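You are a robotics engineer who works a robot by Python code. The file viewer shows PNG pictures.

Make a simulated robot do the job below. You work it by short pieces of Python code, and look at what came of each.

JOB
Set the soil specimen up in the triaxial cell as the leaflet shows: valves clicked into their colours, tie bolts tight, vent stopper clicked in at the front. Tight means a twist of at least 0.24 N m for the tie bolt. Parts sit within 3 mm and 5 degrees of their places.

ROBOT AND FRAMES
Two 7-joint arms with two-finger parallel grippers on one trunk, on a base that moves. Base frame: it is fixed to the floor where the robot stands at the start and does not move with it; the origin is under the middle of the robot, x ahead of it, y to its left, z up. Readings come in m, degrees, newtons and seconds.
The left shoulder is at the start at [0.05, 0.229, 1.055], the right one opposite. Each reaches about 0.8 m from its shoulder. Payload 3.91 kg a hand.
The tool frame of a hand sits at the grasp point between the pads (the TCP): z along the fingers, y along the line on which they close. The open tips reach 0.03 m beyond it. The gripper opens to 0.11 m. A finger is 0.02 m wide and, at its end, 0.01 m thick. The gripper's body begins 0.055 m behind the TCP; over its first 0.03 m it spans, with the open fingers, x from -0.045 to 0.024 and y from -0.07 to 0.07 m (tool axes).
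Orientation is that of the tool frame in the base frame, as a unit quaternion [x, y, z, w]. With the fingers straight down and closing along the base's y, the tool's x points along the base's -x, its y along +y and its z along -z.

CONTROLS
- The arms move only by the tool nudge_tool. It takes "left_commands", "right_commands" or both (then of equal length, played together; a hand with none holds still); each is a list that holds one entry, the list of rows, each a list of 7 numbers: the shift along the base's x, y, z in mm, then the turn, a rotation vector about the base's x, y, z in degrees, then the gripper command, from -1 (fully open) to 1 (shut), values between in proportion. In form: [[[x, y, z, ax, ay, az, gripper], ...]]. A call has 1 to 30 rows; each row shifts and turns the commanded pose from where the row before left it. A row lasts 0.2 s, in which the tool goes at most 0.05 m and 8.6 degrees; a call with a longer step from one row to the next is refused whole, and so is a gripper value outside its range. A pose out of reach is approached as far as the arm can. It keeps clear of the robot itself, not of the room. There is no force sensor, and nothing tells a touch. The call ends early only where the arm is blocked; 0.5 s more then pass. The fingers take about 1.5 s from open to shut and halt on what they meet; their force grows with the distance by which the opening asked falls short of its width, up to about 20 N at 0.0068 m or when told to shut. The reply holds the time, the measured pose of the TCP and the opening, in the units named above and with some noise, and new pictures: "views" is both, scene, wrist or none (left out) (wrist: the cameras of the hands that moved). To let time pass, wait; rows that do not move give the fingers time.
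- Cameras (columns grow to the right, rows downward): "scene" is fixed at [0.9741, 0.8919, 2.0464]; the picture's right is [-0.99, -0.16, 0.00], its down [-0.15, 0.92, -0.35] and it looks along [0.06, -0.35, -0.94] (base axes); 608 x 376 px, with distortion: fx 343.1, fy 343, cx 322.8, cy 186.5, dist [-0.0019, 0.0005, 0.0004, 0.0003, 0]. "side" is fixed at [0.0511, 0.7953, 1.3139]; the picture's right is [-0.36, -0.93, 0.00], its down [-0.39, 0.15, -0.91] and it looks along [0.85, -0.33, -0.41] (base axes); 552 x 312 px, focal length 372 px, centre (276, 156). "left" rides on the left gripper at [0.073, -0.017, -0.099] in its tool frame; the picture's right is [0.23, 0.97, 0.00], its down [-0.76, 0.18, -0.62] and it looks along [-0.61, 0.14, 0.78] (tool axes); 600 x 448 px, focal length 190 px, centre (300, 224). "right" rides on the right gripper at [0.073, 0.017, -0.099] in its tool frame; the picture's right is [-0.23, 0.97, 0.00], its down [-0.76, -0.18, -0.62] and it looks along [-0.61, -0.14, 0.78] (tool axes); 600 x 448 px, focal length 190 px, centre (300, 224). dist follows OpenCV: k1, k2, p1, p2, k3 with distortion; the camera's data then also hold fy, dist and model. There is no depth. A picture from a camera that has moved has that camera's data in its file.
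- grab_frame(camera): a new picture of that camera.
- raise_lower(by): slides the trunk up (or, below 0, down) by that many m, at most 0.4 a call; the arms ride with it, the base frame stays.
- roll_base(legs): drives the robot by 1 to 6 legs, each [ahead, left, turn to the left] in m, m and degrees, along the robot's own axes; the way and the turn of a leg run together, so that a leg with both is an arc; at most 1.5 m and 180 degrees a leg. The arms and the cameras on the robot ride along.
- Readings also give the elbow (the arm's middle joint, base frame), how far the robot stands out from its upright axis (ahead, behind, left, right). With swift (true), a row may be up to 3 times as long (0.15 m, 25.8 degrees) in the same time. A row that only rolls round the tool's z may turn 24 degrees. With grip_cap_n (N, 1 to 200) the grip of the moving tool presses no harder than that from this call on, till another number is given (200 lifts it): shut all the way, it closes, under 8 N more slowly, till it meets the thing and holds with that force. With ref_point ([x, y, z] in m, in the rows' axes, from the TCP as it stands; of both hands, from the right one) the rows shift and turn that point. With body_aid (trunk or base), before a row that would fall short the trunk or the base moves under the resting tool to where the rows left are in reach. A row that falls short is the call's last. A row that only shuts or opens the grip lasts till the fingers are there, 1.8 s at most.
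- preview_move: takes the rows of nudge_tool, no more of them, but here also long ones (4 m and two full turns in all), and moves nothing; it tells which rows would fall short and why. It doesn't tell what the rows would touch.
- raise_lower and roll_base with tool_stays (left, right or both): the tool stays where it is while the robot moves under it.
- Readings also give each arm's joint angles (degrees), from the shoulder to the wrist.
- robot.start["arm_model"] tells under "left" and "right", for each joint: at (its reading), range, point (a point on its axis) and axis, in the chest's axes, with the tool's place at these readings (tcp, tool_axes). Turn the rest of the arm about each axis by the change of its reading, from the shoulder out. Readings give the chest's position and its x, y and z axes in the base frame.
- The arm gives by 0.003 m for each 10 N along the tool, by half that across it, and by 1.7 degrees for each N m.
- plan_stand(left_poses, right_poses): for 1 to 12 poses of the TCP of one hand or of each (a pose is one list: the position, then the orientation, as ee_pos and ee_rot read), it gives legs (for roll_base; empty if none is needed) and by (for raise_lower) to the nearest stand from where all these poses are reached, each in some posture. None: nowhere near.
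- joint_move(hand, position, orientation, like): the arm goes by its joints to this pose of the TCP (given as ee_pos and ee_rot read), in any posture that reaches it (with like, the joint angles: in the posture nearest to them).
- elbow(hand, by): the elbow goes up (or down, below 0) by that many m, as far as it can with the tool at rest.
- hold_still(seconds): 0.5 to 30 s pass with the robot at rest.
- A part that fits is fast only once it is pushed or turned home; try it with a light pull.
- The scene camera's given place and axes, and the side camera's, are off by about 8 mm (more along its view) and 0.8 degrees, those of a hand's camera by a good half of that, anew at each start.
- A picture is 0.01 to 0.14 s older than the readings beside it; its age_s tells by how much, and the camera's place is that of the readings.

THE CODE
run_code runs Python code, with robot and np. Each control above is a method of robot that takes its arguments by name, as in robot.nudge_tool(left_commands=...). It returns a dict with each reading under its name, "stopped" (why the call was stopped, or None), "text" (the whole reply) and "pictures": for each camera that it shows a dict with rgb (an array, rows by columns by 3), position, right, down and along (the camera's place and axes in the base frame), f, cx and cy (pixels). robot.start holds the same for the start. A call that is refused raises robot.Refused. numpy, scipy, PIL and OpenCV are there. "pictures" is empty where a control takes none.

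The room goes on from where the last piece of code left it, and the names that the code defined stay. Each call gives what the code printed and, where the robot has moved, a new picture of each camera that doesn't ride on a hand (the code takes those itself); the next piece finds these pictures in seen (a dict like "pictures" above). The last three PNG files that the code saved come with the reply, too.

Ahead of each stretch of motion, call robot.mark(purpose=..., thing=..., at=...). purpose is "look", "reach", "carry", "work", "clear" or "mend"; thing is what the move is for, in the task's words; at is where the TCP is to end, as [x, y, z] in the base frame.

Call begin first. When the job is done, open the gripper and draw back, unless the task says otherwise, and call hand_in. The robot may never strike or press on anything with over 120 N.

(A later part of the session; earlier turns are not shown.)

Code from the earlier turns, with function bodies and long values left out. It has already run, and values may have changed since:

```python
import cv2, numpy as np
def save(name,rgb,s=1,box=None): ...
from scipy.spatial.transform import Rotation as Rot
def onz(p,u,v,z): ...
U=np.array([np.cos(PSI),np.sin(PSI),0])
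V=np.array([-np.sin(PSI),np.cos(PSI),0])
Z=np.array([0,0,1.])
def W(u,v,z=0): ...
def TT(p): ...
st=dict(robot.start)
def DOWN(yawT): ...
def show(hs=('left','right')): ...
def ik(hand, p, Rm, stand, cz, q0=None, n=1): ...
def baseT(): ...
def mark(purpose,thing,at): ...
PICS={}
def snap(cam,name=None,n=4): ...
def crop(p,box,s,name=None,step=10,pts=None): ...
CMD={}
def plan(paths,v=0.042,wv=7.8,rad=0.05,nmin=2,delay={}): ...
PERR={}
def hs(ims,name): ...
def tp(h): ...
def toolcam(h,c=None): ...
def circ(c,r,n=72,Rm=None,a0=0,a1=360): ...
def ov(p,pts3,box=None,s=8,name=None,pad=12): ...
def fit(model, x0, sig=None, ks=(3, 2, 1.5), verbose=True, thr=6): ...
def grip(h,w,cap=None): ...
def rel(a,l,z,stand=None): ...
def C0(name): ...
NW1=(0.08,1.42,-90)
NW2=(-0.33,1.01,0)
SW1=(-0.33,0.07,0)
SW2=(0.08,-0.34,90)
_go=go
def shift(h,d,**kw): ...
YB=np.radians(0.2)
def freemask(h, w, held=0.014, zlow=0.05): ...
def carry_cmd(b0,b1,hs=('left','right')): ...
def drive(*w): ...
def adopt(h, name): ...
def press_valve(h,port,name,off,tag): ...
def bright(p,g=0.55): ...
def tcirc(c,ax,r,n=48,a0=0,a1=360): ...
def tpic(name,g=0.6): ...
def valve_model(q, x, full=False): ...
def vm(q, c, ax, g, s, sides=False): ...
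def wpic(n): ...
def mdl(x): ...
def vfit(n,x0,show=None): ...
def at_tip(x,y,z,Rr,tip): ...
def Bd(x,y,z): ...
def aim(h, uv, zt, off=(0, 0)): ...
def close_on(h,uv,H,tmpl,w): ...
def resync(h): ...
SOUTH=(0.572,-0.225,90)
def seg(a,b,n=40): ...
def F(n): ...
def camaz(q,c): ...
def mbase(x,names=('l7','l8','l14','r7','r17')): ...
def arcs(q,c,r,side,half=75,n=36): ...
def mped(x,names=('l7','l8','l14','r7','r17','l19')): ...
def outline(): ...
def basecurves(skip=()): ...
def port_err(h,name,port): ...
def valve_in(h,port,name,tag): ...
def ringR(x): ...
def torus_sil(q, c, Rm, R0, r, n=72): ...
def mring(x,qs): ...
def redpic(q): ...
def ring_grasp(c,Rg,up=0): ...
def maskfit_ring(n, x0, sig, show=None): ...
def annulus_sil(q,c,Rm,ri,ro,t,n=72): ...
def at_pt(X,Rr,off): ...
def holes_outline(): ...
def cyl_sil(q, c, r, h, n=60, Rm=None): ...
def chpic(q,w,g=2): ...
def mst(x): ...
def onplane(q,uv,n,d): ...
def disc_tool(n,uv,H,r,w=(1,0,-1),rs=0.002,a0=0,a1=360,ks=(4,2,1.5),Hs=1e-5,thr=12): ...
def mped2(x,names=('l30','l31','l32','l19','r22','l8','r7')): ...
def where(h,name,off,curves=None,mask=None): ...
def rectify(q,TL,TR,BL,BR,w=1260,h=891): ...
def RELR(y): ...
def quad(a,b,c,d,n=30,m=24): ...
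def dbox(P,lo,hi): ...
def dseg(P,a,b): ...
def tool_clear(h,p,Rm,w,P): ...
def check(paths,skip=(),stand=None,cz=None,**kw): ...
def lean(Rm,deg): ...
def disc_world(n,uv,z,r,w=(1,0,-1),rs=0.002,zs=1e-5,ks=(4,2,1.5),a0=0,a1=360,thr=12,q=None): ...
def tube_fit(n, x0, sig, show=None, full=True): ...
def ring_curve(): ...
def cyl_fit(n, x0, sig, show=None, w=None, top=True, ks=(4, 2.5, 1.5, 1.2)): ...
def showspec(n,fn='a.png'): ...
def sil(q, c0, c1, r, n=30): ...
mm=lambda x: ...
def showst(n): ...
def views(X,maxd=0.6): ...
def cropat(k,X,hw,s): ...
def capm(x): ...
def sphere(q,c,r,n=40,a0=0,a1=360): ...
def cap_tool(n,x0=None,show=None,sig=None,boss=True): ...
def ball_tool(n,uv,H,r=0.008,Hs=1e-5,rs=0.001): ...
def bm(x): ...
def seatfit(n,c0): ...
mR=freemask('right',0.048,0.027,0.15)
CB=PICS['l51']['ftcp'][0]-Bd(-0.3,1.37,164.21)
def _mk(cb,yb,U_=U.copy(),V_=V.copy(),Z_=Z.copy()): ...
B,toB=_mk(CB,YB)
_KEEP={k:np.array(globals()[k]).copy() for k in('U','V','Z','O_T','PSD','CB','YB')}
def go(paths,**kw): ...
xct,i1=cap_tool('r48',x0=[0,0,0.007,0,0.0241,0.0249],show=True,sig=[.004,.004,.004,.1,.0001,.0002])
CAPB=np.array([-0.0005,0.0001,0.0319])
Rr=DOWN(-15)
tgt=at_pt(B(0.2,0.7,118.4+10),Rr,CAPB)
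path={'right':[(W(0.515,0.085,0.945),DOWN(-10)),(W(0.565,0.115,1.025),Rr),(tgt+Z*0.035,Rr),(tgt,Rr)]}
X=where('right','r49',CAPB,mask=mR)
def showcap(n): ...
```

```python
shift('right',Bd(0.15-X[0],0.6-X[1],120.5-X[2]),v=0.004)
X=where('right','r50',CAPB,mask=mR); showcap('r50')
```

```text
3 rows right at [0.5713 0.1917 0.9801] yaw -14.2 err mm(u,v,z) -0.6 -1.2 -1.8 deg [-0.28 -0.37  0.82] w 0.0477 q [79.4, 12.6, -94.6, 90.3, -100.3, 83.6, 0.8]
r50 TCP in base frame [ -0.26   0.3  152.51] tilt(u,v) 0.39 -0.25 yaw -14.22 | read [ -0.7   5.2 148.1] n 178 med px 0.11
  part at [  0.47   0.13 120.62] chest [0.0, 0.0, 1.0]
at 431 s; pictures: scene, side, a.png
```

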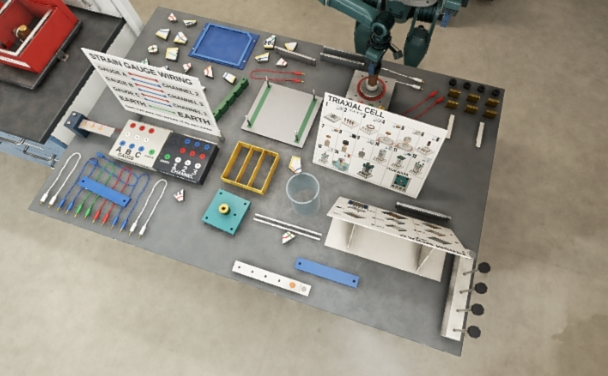

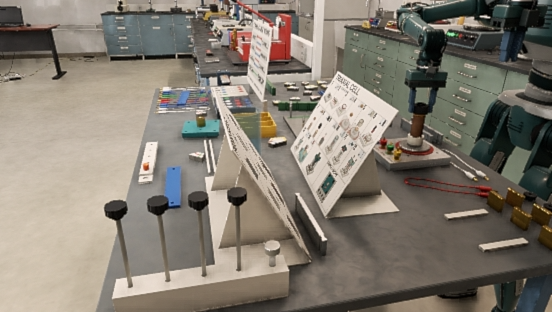

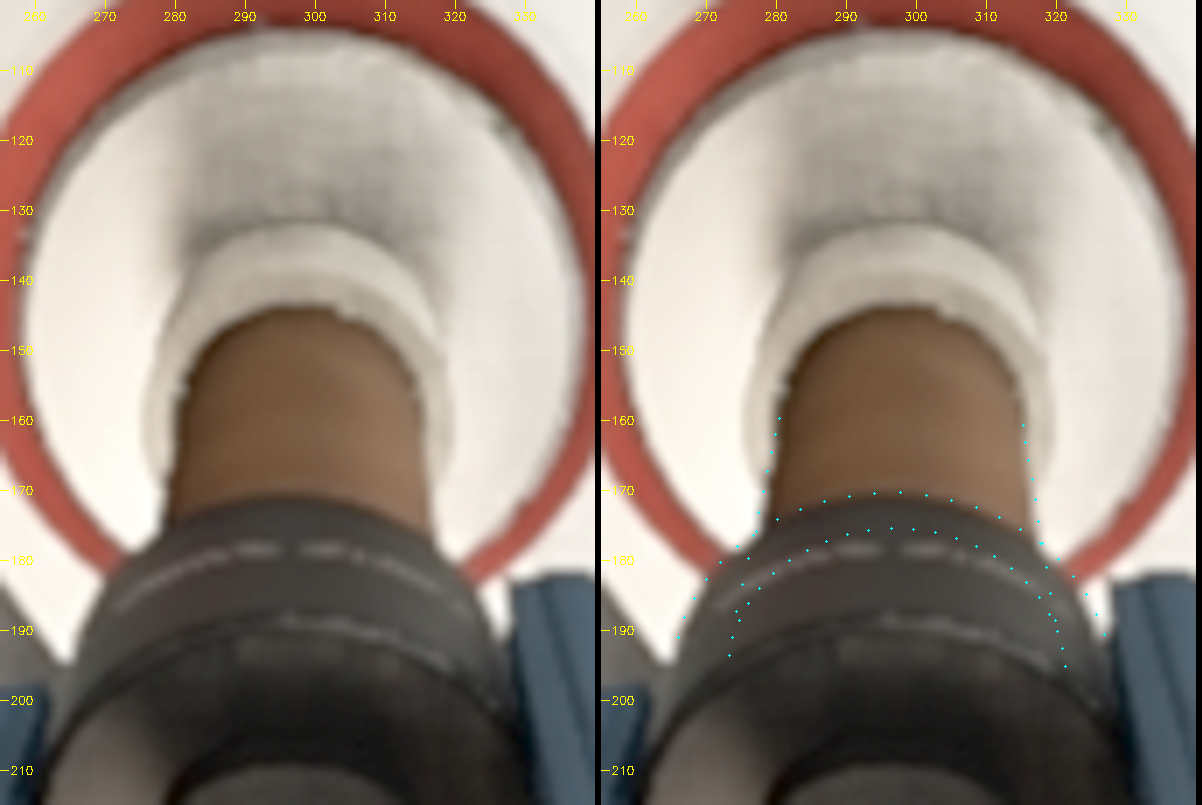

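```python
p=CMD['right'][0]
go({'right':[(p+Bd(-0.2,0.35,-0.5),),(p+Bd(-0.2,0.35,-6),)]},v=0.003,rad=0.0003)
X=where('right','r51',CAPB,mask=mR); showcap('r51')
xx=cap_tool('r51',x0=[-0.001,0,0.007,0.02,0.0241,0.0249],sig=[.004,.004,.004,.02,.00003,.00003])
```

```text
4 rows right at [0.5717 0.1933 0.9746] yaw -14.1 err mm(u,v,z) -0.1 -0.0 -1.3 deg [-0.21 -0.37  0.91] w 0.0477 q [78.9, 12.4, -95.0, 89.7, -100.7, 83.1, 0.5]
r51 TCP in base frame [ -0.31   1.36 146.91] tilt(u,v) 0.37 -0.30 yaw -14.20 | read [ -0.3   6.8 142.6] n 177 med px 0.14
  part at [  0.41   1.17 115.02] chest [0.0, 0.0001, 1.0]
fit n [35, 28, 31, 19, 28] rms 0.98 sd [0.13 0.07 0.19 2.85 0.03 0.03]
r51 cap top [-1.92 -0.16  8.21] lean 2.55 r 24.09 h 24.91
at 431 s; pictures: scene, side, a.png
```

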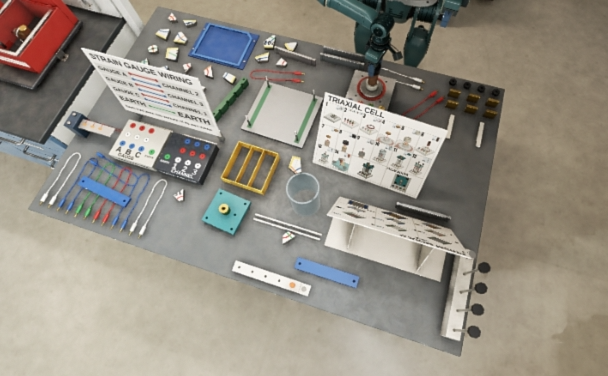

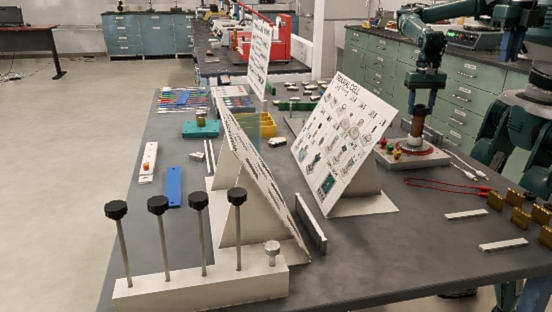

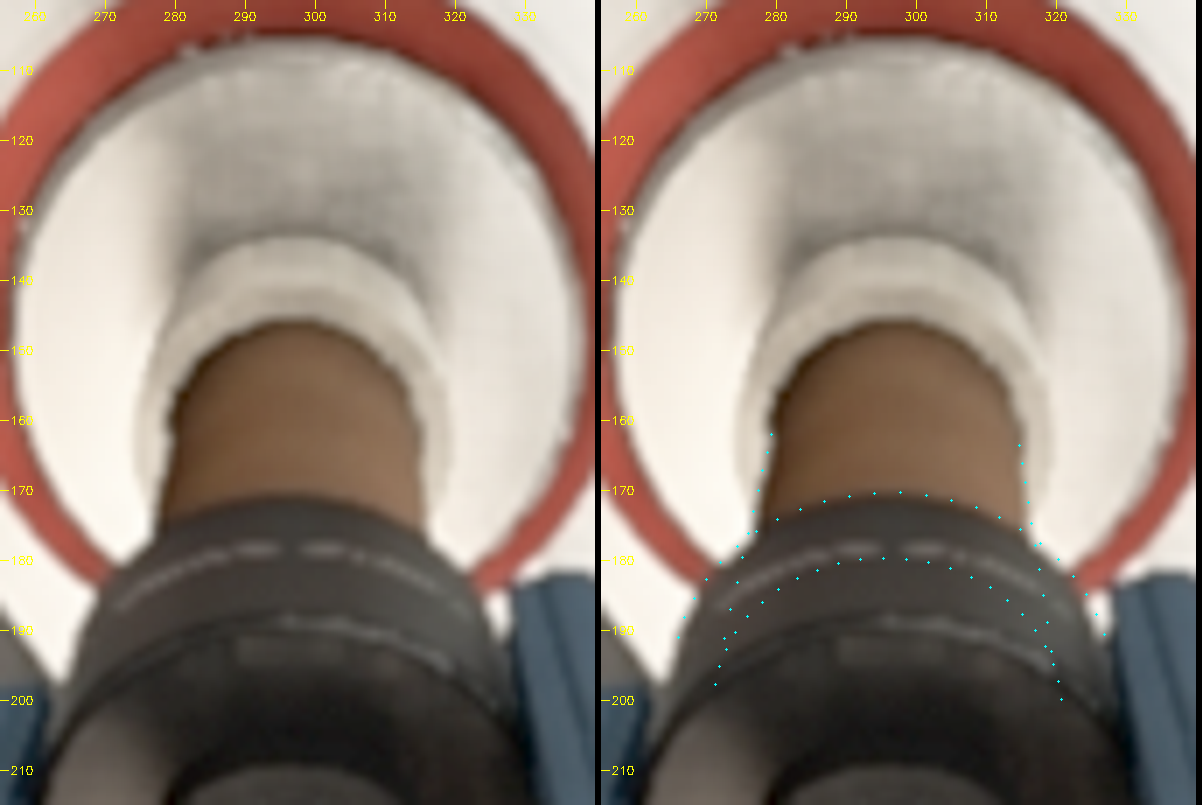

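```python
shift('right',Bd(-0.1,-0.4,-5),v=0.003)
X=where('right','r52',CAPB,mask=mR)
if X[2]<111 and abs(st['chest axes'][2][1])<0.0003:
    shift('right',Bd(0,0,-5),v=0.003)
    X=where('right','r53',CAPB,mask=mR); showcap('r53')
else: showcap('r52')
```

```text
4 rows right at [0.5724 0.1935 0.9687] yaw -14.1 err mm(u,v,z) 0.8 0.6 -2.2 deg [-0.34 -0.36  0.92] w 0.0477 q [78.4, 12.3, -95.3, 89.5, -101.1, 82.6, 0.5]
r52 TCP in base frame [ -0.56   1.22 142.01] tilt(u,v) 0.39 -0.38 yaw -14.20 | read [  0.4   7.  136.7] n 177 med px 0.11
  part at [  0.17   0.98 110.11] chest [0.0, 0.0, 1.0]
4 rows right at [0.5708 0.193  0.9683] yaw -14.2 err mm(u,v,z) -0.9 0.1 2.4 deg [ 0.07 -0.06  0.8 ] w 0.0477 q [78.2, 12.6, -95.4, 89.8, -101.7, 82.0, 0.6]
r53 TCP in base frame [ -0.3    0.67 139.73] tilt(u,v) 0.10 0.06 yaw -14.23 | read [ -1.2   6.5 136.3] n 176 med px 0.13
  part at [  0.27   0.67 107.83] chest [0.0, -0.0004, 1.0]
at 434 s; pictures: scene, side, a.png
```

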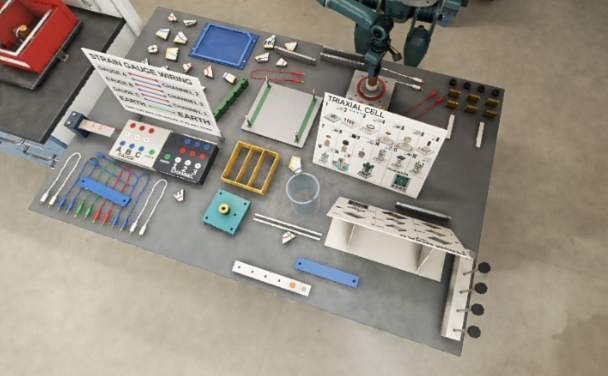

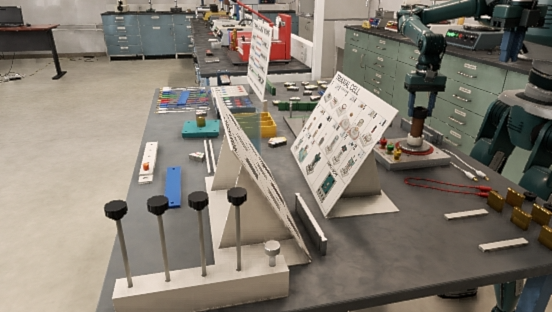

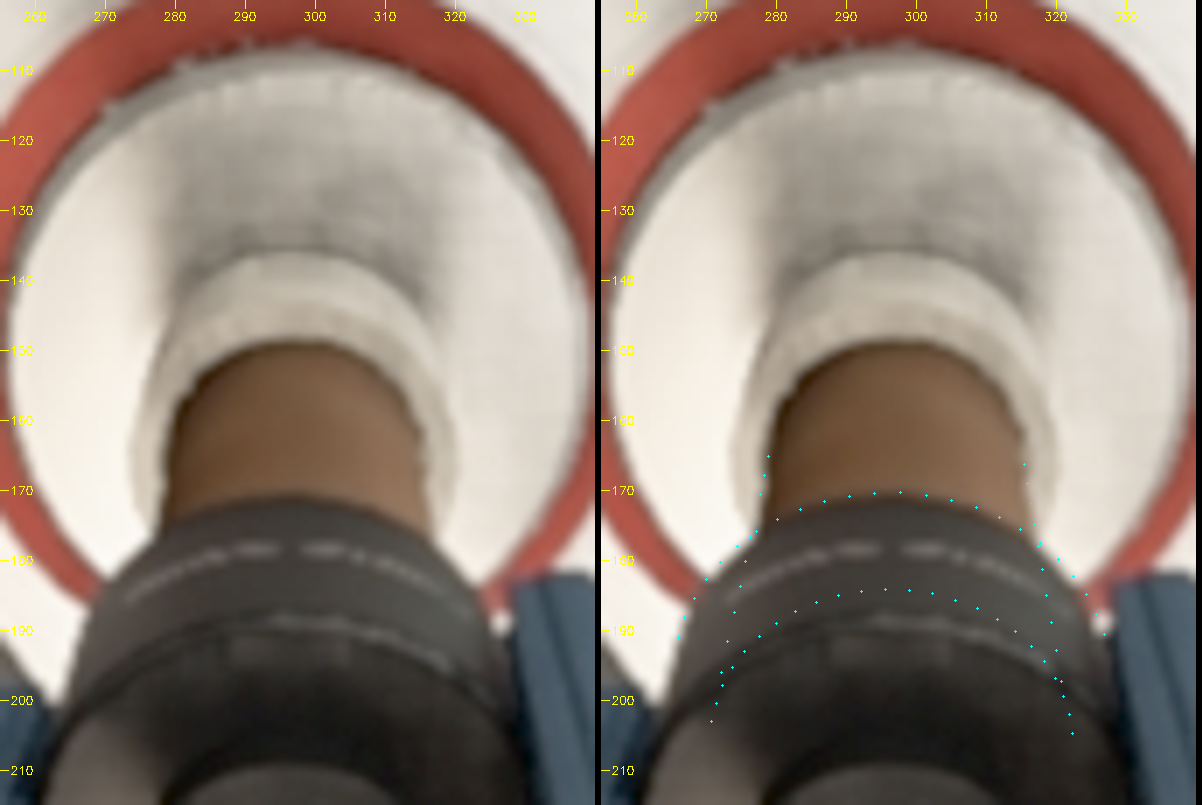

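```python
park=rel(0.33,-0.24,1.17)
mark('clear','top cap',park)
p=CMD['right'][0]
go({'right':[(p+Z*0.0015,None,0.0)]},v=0.003,settle=0,quiet=True)
grip('right',0.07)
BALLT=np.array([0.0003,0.0002,0.0285]); Rl=DOWN(178)
tl=at_pt(B(0.25,0.65,138.7+8+8),Rl,BALLT); print(TT(tl))
p=CMD['right'][0]
go({'right':[(p+Z*0.06,None,0.07),(W(0.68,0.16,1.10),None,0.07)]},v=0.035,settle=0,rad=0.025,quiet=True)
mark('carry','steel ball',at_pt(B(0.25,0.65,142),Rl,BALLT))
go({'right':[(park,RELR(-90),0.07)],'left':[(tl+Z*0.04,Rl),(tl,Rl)]},v=0.03,delay={'left':1},rad=0.03)
mL=freemask('left',0.0148,0.027,0.17)
X=where('left','l64',BALLT,mask=mL)
save('b.png',PICS['l64']['rgb'],2); crop(bright(PICS['l64'],0.5),(260,140,345,225),10,'a.png');
```

```text
grip right at [0.571  0.1937 0.9657] yaw -14.1 err mm(u,v,z) -0.6 0.8 -1.7 deg [-0.18 -0.02  0.89] w 0.0697 q [78.0, 12.6, -95.5, 89.6, -101.6, 82.0, 0.5]
[0.5721 0.1906 1.0098]
12 rows right at [0.8162 0.0866 1.1684] yaw -1.2 err mm(u,v,z) -2.6 -0.9 -1.6 deg [-0.37 -0.02  0.78] w 0.0697 q [96.1, 64.5, -76.6, 129.5, -75.4, 103.0, -23.8]
12 rows left at [0.572  0.1883 1.0095] yaw 177.6 err mm(u,v,z) -0.0 -2.3 -0.3 deg [-0.58 -0.24 -0.4 ] w 0.0148 q [89.0, 16.2, -100.7, 95.1, -91.3, 78.9, -11.2]
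l64 TCP in base frame [  0.09  -1.71 183.3 ] tilt(u,v) 0.27 -0.74 yaw 177.49 | read [  0.9   0.2 186.1] n 199 med px 0.09
  part at [  0.52  -2.29 154.8 ] chest [0.0001, 0.0001, 1.0]
at 440 s; pictures: scene, side, b.png, a.png
```

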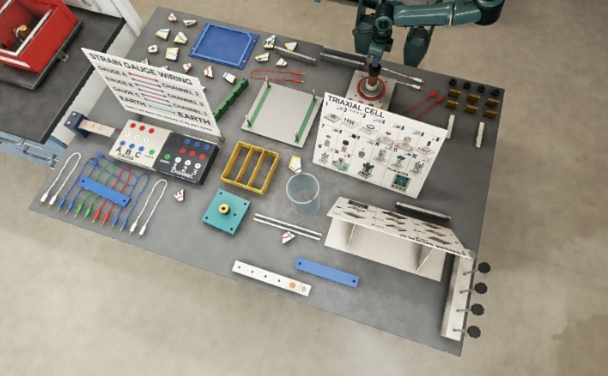

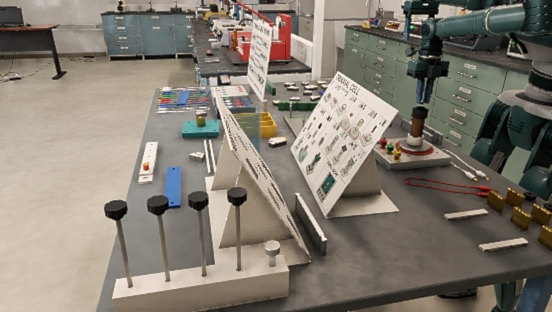

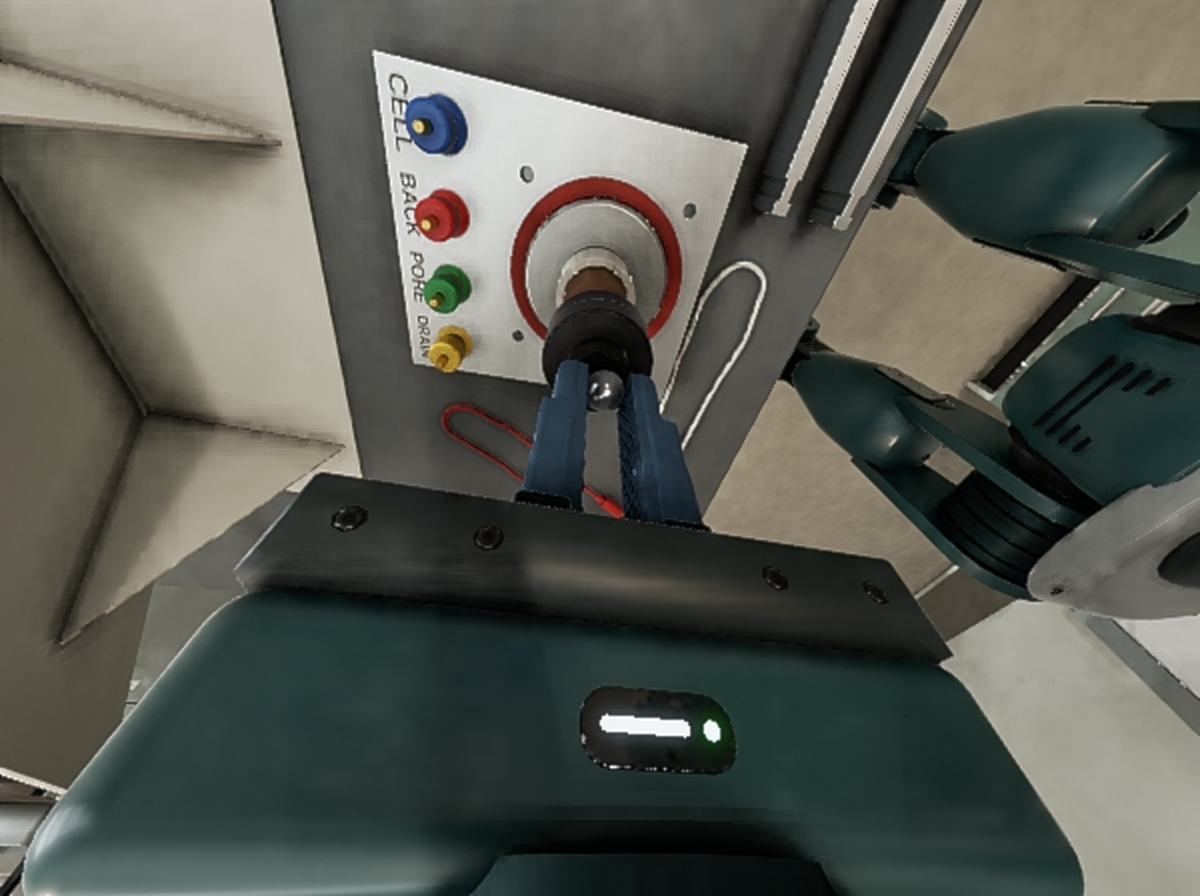

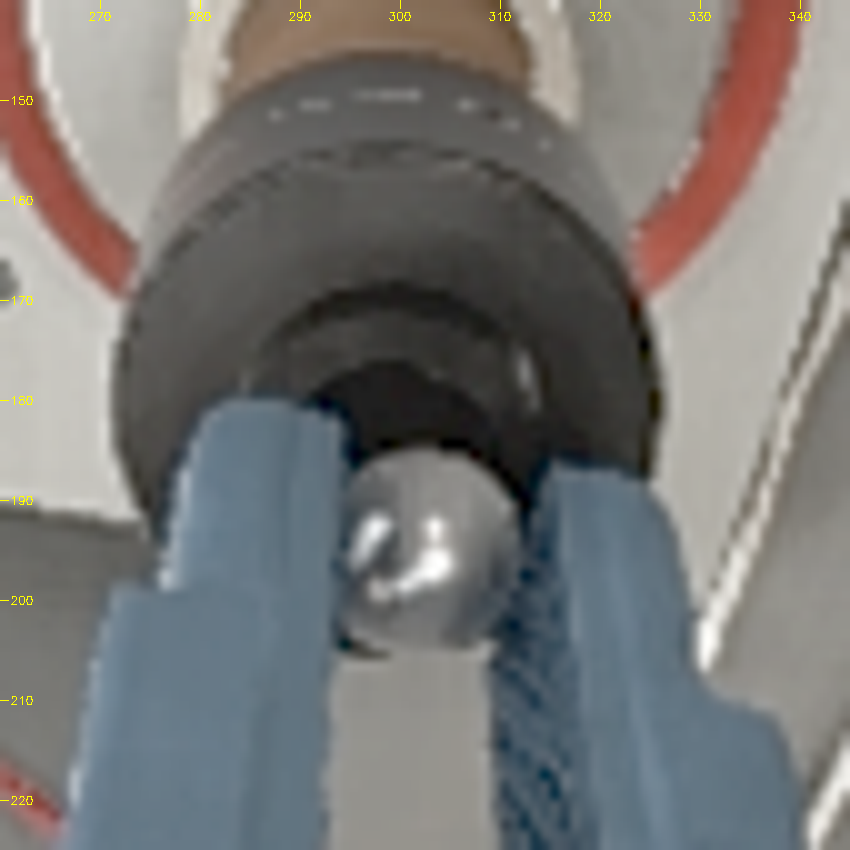

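```python
def capfit(n,x0=(0.0003,0.0006,0.1327)):
    q=bright(F(n),0.5); az=camaz(q,B(0,0,130))
    def mm(x):
        c=B(*(x[:3]*1e3)); return [(q,circ(c-Z*0.0249,0.0241,30,a0=az-60,a1=az+60)),(q,circ(c,0.0241,60,a0=az-115,a1=az+115)),(q,circ(c+Z*0.006,0.0137,20,a0=az-50,a1=az+50)),(q,circ(c+Z*0.006,0.0086,14,a0=az-35,a1=az+35))]
    x=fit(mm,x0,[.002,.002,.001],ks=(2,1.5,1.2),thr=3); print('cap top',(x*1e3).round(2)); return x,[P for _,P in mm(x)]
xq,P=capfit('l64')
q=toolcam('left'); q['rgb']=PICS['l64']['rgb']
xb_=fit(lambda x:[(q,sphere(q,x[:3],0.008,24,225,345)),(q,sphere(q,x[:3],0.008,12,70,115))],[0.0003,0.0002,0.0285],[.002,.002,1e-5],ks=(1.5,1.2,1),thr=4); print(xb_*1e3)
pf,Rf=PICS['l64']['ftcp']; print('ball',toB(pf+Rf.apply(xb_)))
ov(bright(F('l64'),0.5),P+[pf+Rf.apply(sphere(q,xb_,0.008,30))],(260,140,345,225),10,'a.png');
```

```text
fit n [30, 60, 9, 14] rms 0.73 sd [0.11 0.05 0.32]
cap top [  0.55   0.13 132.82]
fit n [24, 10] rms 0.75 sd [0.07 0.11 0.01]
[ 0.3788  0.1414 28.5001]
ball [  0.5984  -2.2398 154.8034]
at 440 s; pictures: a.png
```

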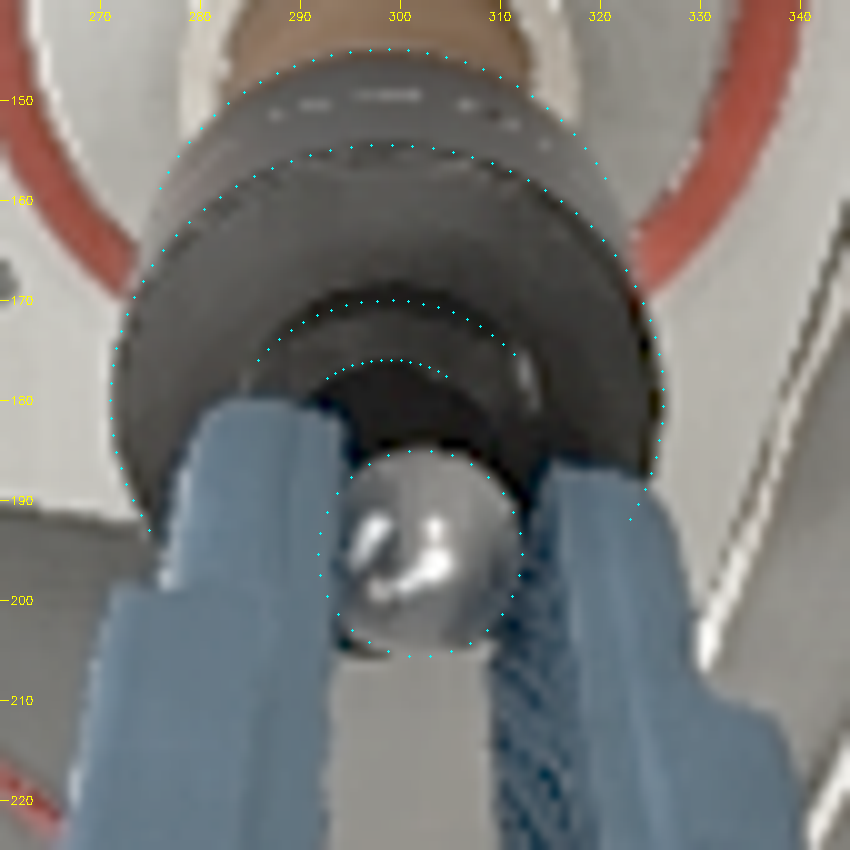

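```python
BALLT=np.array([0.00038,0.00014,0.0285])
p=CMD['left'][0]
go({'left':[(p+Bd(-0.1,2.4,-4),),(p+Bd(-0.1,2.4,-9.3),)]},v=0.005,rad=0.001)
X=where('left','l65',BALLT,mask=mL); xq,P=capfit('l65',xq)
ov(bright(F('l65'),0.5),P,(260,140,345,225),8,'a.png');
```

```text
4 rows left at [0.572  0.1917 1.0007] yaw 177.6 err mm(u,v,z) 0.0 -1.3 0.2 deg [-0.6  -0.37 -0.44] w 0.0148 q [88.1, 15.8, -101.3, 94.0, -92.0, 78.2, -11.9]
l65 TCP in base frame [  0.03   1.21 173.98] tilt(u,v) 0.28 -0.73 yaw 177.50 | read [  0.8   3.6 177.3] n 198 med px 0.09
  part at [  0.54   0.69 145.48] chest [0.0001, 0.0, 1.0]
fit n [30, 60, 14, 9] rms 0.84 sd [0.12 0.06 0.35]
cap top [  0.37  -0.02 132.65]
at 441 s; pictures: scene, side, a.png
```

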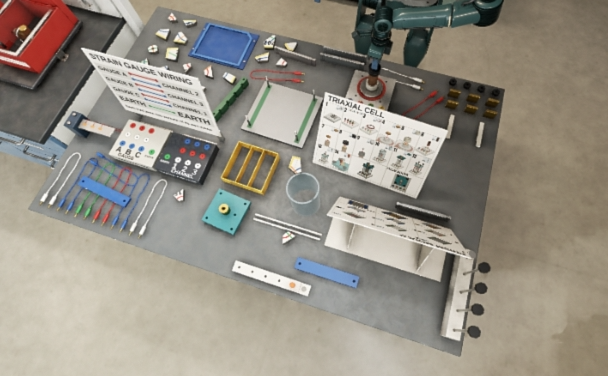

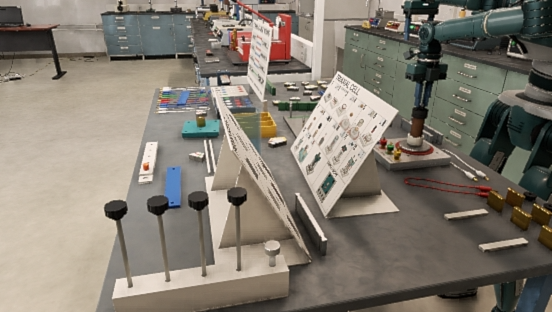

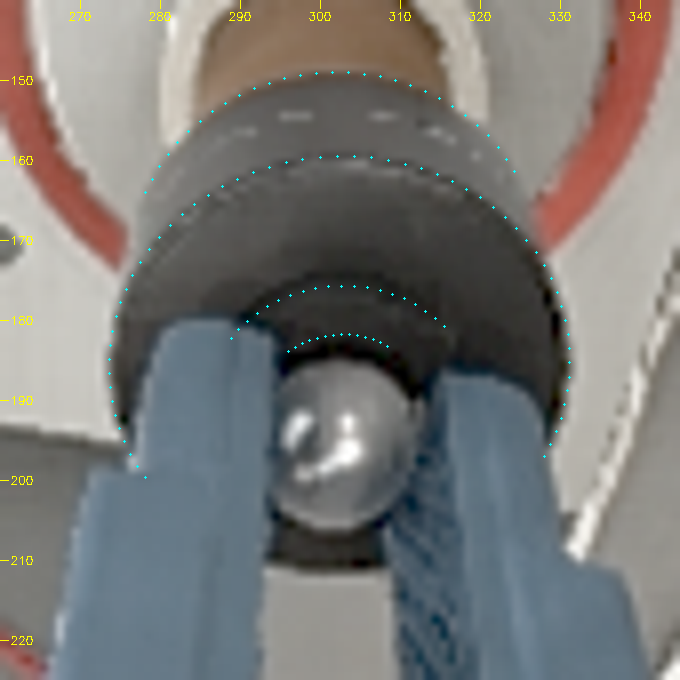

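```python
shift('left',Bd(-0.1,-0.55,-3.2),v=0.003)
X=where('left','l66',BALLT,mask=mL); xq,P=capfit('l66',xq)
ok=np.hypot(X[0]-xq[0]*1e3,X[1]-xq[1]*1e3)<0.9 and X[2]<143.2
print(ok)
if ok:
    mark('clear','steel ball',rel(0.33,0.22,1.17))
    grip('left',0.032,cap=5)
    shift('left',Z*0.02,v=0.015)
    X=where('left','l67',BALLT,mask=freemask('left',0.032,0.027,0.19)); xq,P=capfit('l67',xq)
    q=F('l67'); hs([crop(bright(q,0.6),(260,130,345,215),8),ov(bright(q,0.6),P+[sphere(q,B(xq[0]*1e3,xq[1]*1e3,140.8),0.008,24)],(260,130,345,215),8)],'a.png')
```

```text
3 rows left at [0.572  0.1917 0.9994] yaw 177.6 err mm(u,v,z) 0.2 -0.7 2.1 deg [-0.67 -0.34 -0.35] w 0.0148 q [87.7, 15.8, -101.5, 93.9, -92.3, 77.9, -11.9]
l66 TCP in base frame [ -0.03   1.47 170.77] tilt(u,v) 0.30 -0.74 yaw 177.50 | read [  0.8   3.6 176. ] n 195 med px 0.10
  part at [  0.49   0.95 142.28] chest [0.0, 0.0, 1.0]
fit n [30, 54, 11, 2] rms 0.83 sd [0.12 0.06 0.35]
cap top [  0.35   0.19 132.28]
True
grip left at [0.5723 0.1915 0.9971] yaw 177.6 err mm(u,v,z) 0.4 -0.9 -0.2 deg [-0.66 -0.26 -0.38] w 0.0317 q [87.8, 16.0, -101.5, 94.1, -92.4, 77.8, -11.8]
3 rows left at [0.5716 0.192  1.017 ] yaw 177.6 err mm(u,v,z) -0.3 -0.4 -0.3 deg [-0.6  -0.27 -0.44] w 0.0317 q [89.5, 16.4, -100.1, 95.0, -90.6, 79.6, -11.6]
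l67 TCP in base frame [ -0.86   0.57 190.54] tilt(u,v) 0.27 -0.76 yaw 177.51 | read [  0.4   3.9 193.6] n 196 med px 0.12
  part at [ -0.36   0.03 162.04] chest [0.0, 0.0, 1.0]
fit n [30, 56, 19, 13] rms 0.93 sd [0.13 0.07 0.42]
cap top [  0.64   0.46 134.04]
at 443 s; pictures: scene, side, a.png
```

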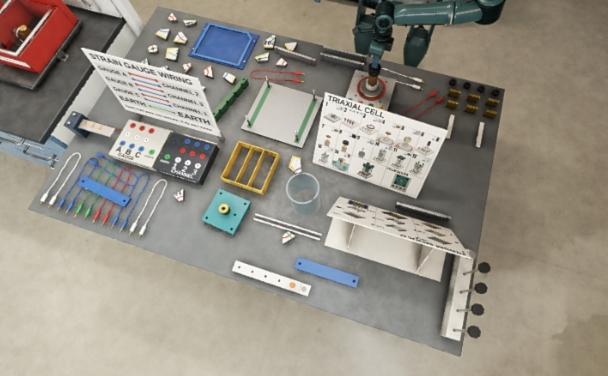

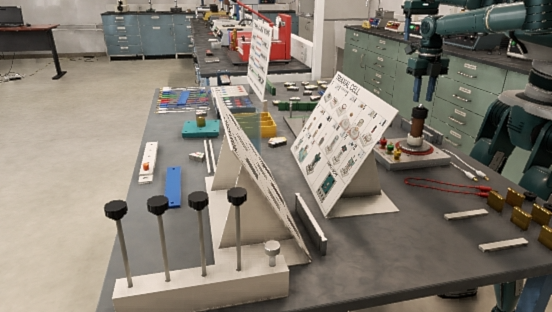

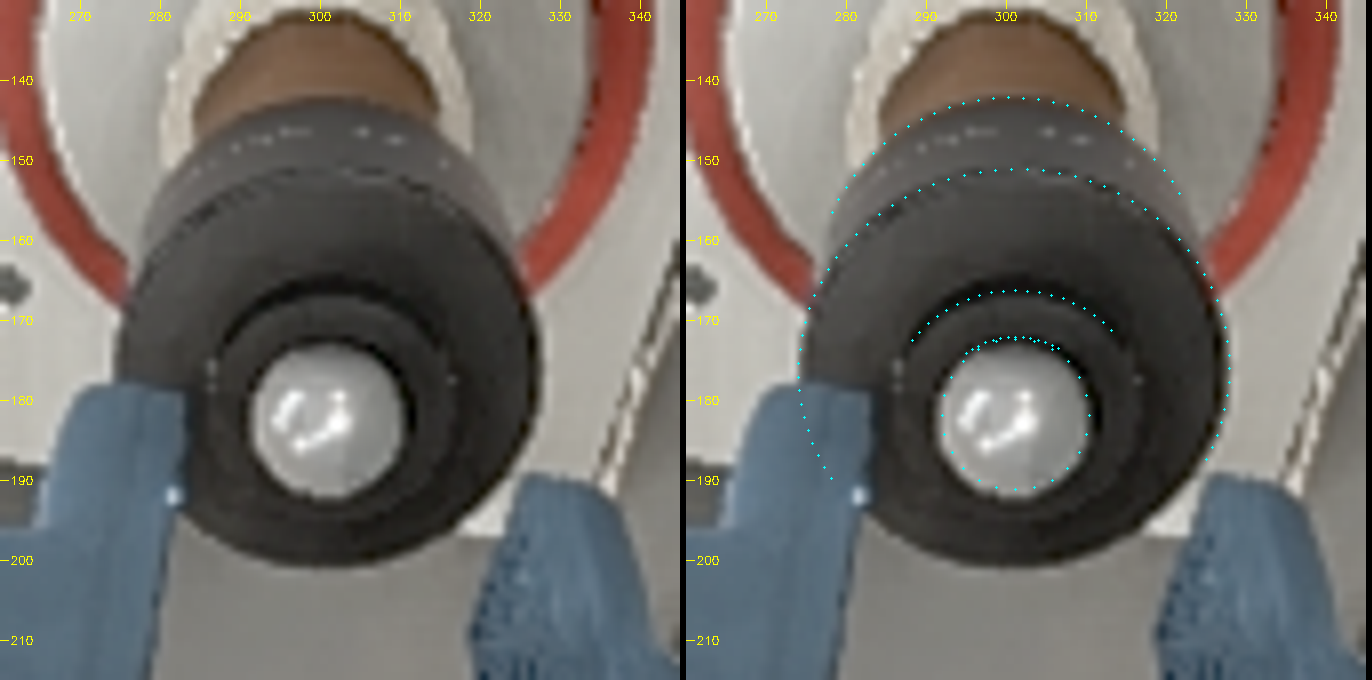

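```python
snap('scene','S10',6); snap('side','D12',6)
CY=W(0.73,0.74,0.87)
hs([cropat('S10',CY,35,9),cropat('D12',CY,35,9),crop(PICS['l53'],(0,140,110,300),4)],'a.png')
print(PERR.keys() if len(PERR)<60 else len(PERR))
```

```text
dict_keys(['l0', 'l1', 'r0', 'r1', 'l2', 'l3', 'l5', 'r2', 'l6', 'r3', 'l7', 'l42', 'l8'])
at 443 s; pictures: a.png
```

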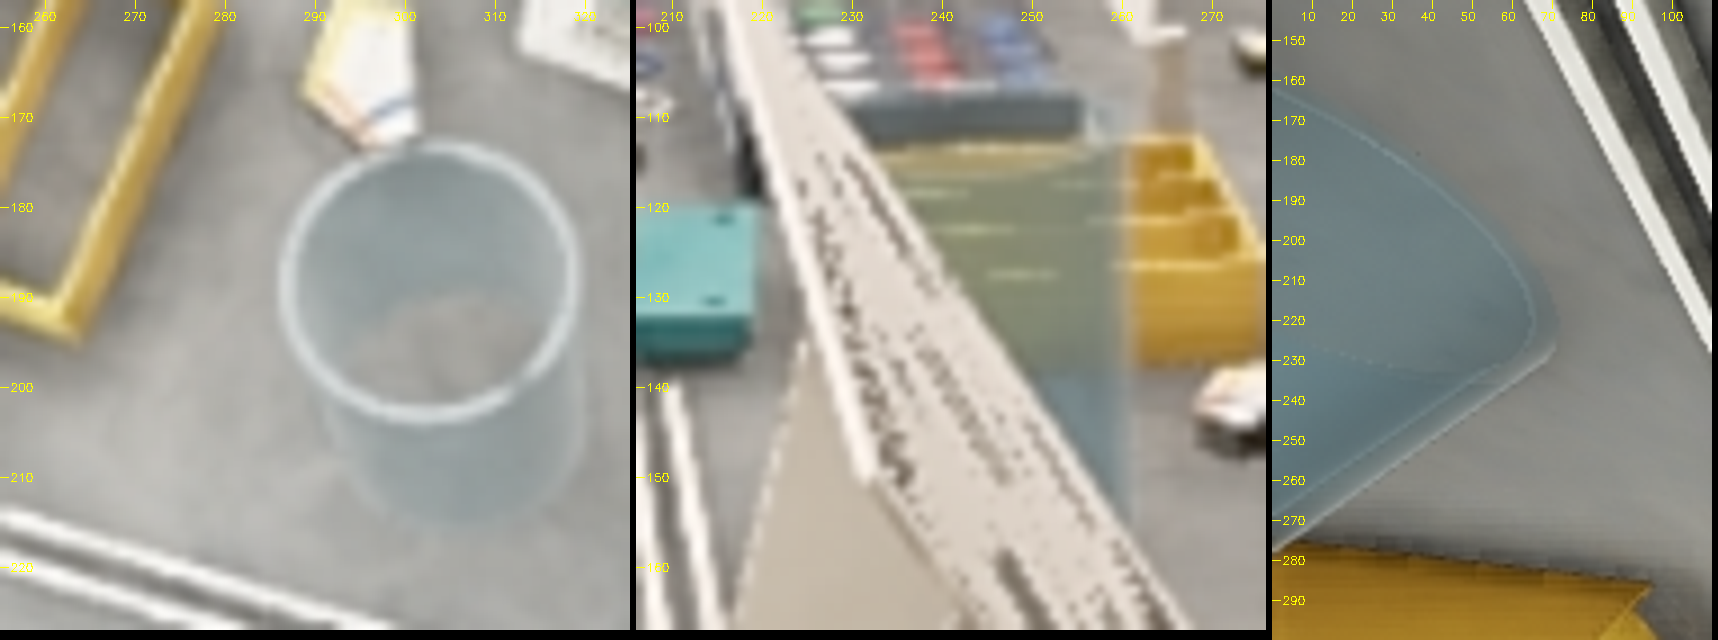

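```python
qS=C0('S10'); qD=C0('D12'); qL=C0('l53')
def cm(x):
    c=W(x[0],x[1],0.8); t=W(x[0],x[1],x[2]); azS=camaz(qS,c); azD=camaz(qD,c); azL=camaz(qL,c)
    return [(qS,circ(t,x[3],60)),(qS,circ(c,x[3],30,a0=azS-70,a1=azS+70)),(qD,circ(t,x[3],16,a0=azD-10,a1=azD+50)),(qD,sil(qD,c+Z*0.06,t,x[3])[0]),(qD,sil(qD,c+Z*0.06,t,x[3])[1])]
c=onz(qS,305.5,202,0.8); print(TT(c))
for zt in(0.94,0.95,0.96,0.97): print(zt,TT(onz(qS,302.7,188.3,zt)).round(4),np.linalg.norm(onz(qS,286,188.3,zt)-onz(qS,319.4,188.3,zt)).round(4))
x0=[*TT(c)[:2],0.955,0.056]
hs([ov(q,[P for q_,P in cm(x0) if q_ is q],None,9) for q in(qS,qD)]+[ov(qL,[circ(W(x0[0],x0[1],0.8),r,90) for r in(0.05,0.056)],(0,140,110,300),4)],'a.png')
```

```text
[0.6768 0.7387 0.8   ]
0.94 [0.678  0.7352 0.94  ] 0.114
0.95 [0.6761 0.7384 0.95  ] 0.1129
0.96 [0.6741 0.7417 0.96  ] 0.1119
0.97 [0.6722 0.7449 0.97  ] 0.1108
at 443 s; pictures: a.png
```

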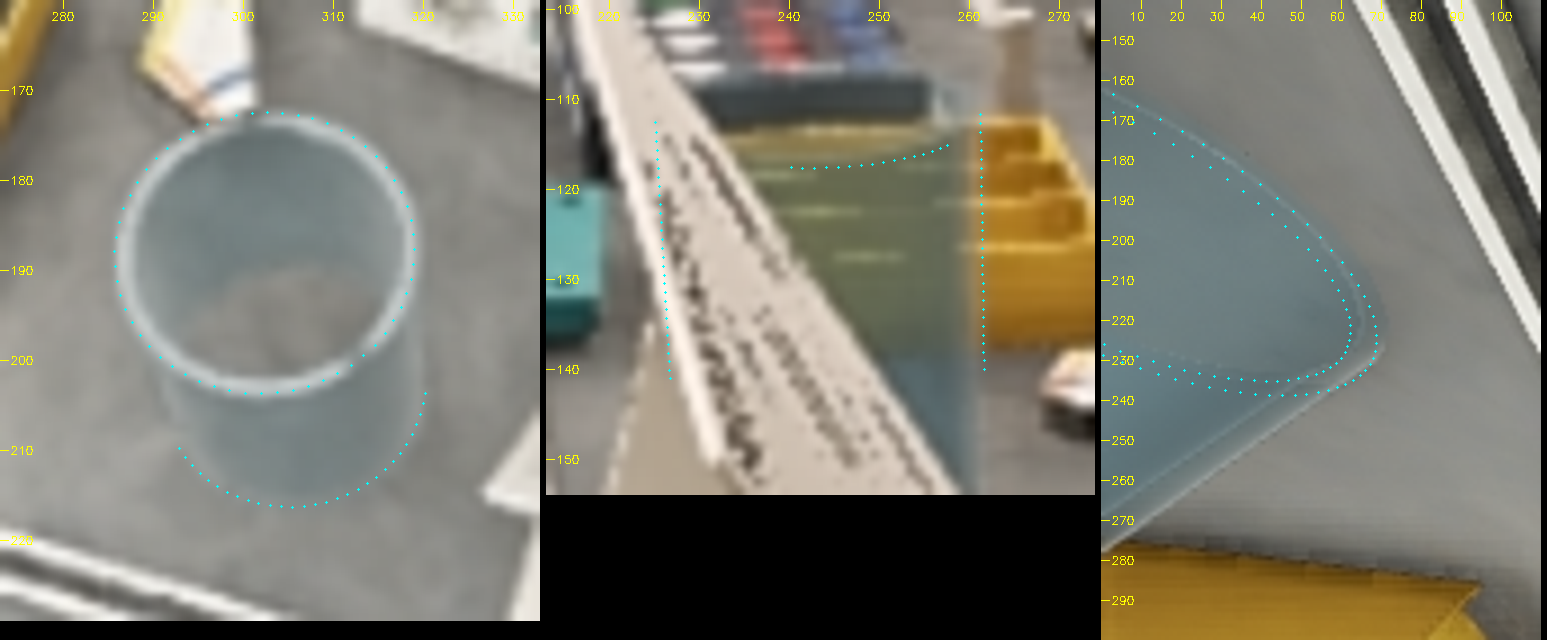

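```python
cz=st['chest position'][2]; sv=dict(CMD)
CYC=W(0.675,0.740,0)
for stand in [(0.80,1.30,-90),(0.86,1.30,-90)]:
    CMD['left']=(rel(0.33,0.22,1.17,stand),DOWN(0)); CMD['right']=(rel(0.33,-0.24,1.17,stand),DOWN(180))
    print(stand)
    check({'right':[(W(0.675,0.793,1.05),DOWN(180),0.03),(W(0.675,0.793,0.938),DOWN(180),0.03)]},stand=stand,cz=cz)
    for yl in(-95.7,-60):
        check({'left':[(W(0.941,0.868,0.97),DOWN(yl),0.06),(W(0.941,0.868,0.857),DOWN(yl),0.06)]},stand=stand,cz=cz)
    print('travel',ik('right',rel(0.30,-0.24,1.23,stand),DOWN(180),stand,cz),ik('left',rel(0.33,0.22,1.17,stand),DOWN(-50),stand,cz))
CMD.update(sv)
for zz in(1.13,0.97): print('cell right',ik('right',B(0,-53,0)*[1,1,0]+Z*zz,DOWN(0),SOUTH,cz))
for yl in(180,150,120): print('cell left',yl,ik('left',B(0,0,0)*[1,1,0]+Z*1.05,DOWN(yl),SOUTH,cz))
```

```text
(0.8, 1.3, -90)
right ik err 0 end q [  74.   28.  -92.   81. -102.   79.  -35.] elbow [0.445 0.977 1.189] [((np.float64(0.052), 2.0), ('leaf2', 'fore')), ((np.float64(0.055), 0.5), ('leaf2', 'finger'))]
left ik err 0 end q [  72.   33. -106.   93. -108.   66. -119.] elbow [1.181 0.994 1.177] []
left ik err 0 end q [  73.   33. -108.   93. -107.   64.  -83.] elbow [1.18  0.992 1.182] []
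travel (array([105.,  64., -71., 130., -63., 109., -18.]), np.float64(0.0), np.float64(0.0), array([0.3  , 1.105, 1.311])) (array([103.,  61., -84., 130., -74.,  99., -70.]), np.float64(0.0), np.float64(0.0), array([1.291, 1.088, 1.306]))
(0.86, 1.3, -90)
right ik err 0 end q [  74.   36.  -92.   84. -102.   78.  -40.] elbow [0.465 0.997 1.195] [((np.float64(0.058), 2.0), ('leaf2', 'fore'))]
left ik err 0 end q [  73.   23. -108.   89. -107.   66. -114.] elbow [1.193 0.972 1.174] []
left ik err 0 end q [  72.   23. -107.   89. -107.   67.  -79.] elbow [1.193 0.973 1.172] []
travel (array([105.,  64., -71., 130., -63., 109., -18.]), np.float64(0.0), np.float64(0.0), array([0.36 , 1.105, 1.311])) (array([103.,  61., -84., 130., -74.,  99., -70.]), np.float64(0.0), np.float64(0.0), array([1.351, 1.088, 1.306]))
cell right (array([ 94.,  17., -84., 108., -84.,  95.,   2.]), np.float64(0.0), np.float64(0.0), array([0.871, 0.127, 1.29 ]))
cell right (array([  75.,   17.,  -94.,  106., -106.,   86.,   -0.]), np.float64(0.0), np.float64(0.0), array([0.871, 0.116, 1.185]))
cell left 180 (array([ 93.,  15., -98.,  98., -88.,  82.,  -8.]), np.float64(0.0), np.float64(0.0), array([0.28 , 0.129, 1.279]))
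cell left 150 (array([ 93.,  15., -98.,  98., -88.,  83., -38.]), np.float64(0.0), np.float64(0.0), array([0.28 , 0.129, 1.278]))
cell left 120 (array([ 92.,  15., -98.,  98., -89.,  83., -68.]), np.float64(0.0), np.float64(0.0), array([0.28 , 0.129, 1.277]))
at 443 s; pictures: none, as the robot has not moved
```

```python
p=CMD['left'][0]
go({'left':[(p+Z*0.05,None,0.04),(rel(0.33,0.22,1.17),RELR(0),0.06)],'right':[(CMD['right'][0],None,0.034)]},settle=0,rad=0.03,cap=200)
N3=(0.83,1.33,-90)
mark('reach','clear cylinder',W(0.675,0.793,0.938))
drive(SW2,SW1,NW2,NW1,N3)
for h in CMD: resync(h)
snap('right','r54',4); snap('left','l68',4)
save('a.png',PICS['r54']['rgb'],2); save('b.png',PICS['l68']['rgb'],2)
```

```text
15 rows left at [0.3585 0.102  1.1699] yaw 87.5 err mm(u,v,z) -0.6 -1.6 -0.1 deg [-0.15  0.56 -0.51] w 0.0599 q [102.8, 60.7, -84.1, 129.5, -74.1, 99.5, -109.9]
15 rows right at [0.8163 0.0865 1.1683] yaw -1.2 err mm(u,v,z) -2.5 -1.0 -1.7 deg [-0.37 -0.01  0.77] w 0.0338 q [96.7, 64.6, -77.7, 129.6, -75.5, 102.4, -23.9]
legs [[-0.1146, 0.4855, 2.0], [0.0, 0.644, -90.0], [0.0, 0.94, 0.0], [0.0, 0.644, -90.0], [0.09, 0.75, 0.0]]
t=477.8 base T [0.8383 1.3238] hd -90.6 chest z 1.2682
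left T [1.0593 0.9904 1.1706] yaw -90.5 zaxis(u,v) 0.5 0.3 w 0.0599 q [102.8, 60.6, -84.1, 129.5, -74.1, 99.5, -109.7] elb [1.3307 1.1042 1.306 ]
right T [0.6015 0.9937 1.1677] yaw -179.5 zaxis(u,v) -0.0 0.5 w 0.0338 q [96.7, 64.6, -77.7, 129.6, -75.5, 102.4, -23.9] elb [0.3399 1.128  1.2903]
at 478 s; pictures: scene, side, a.png, b.png
```

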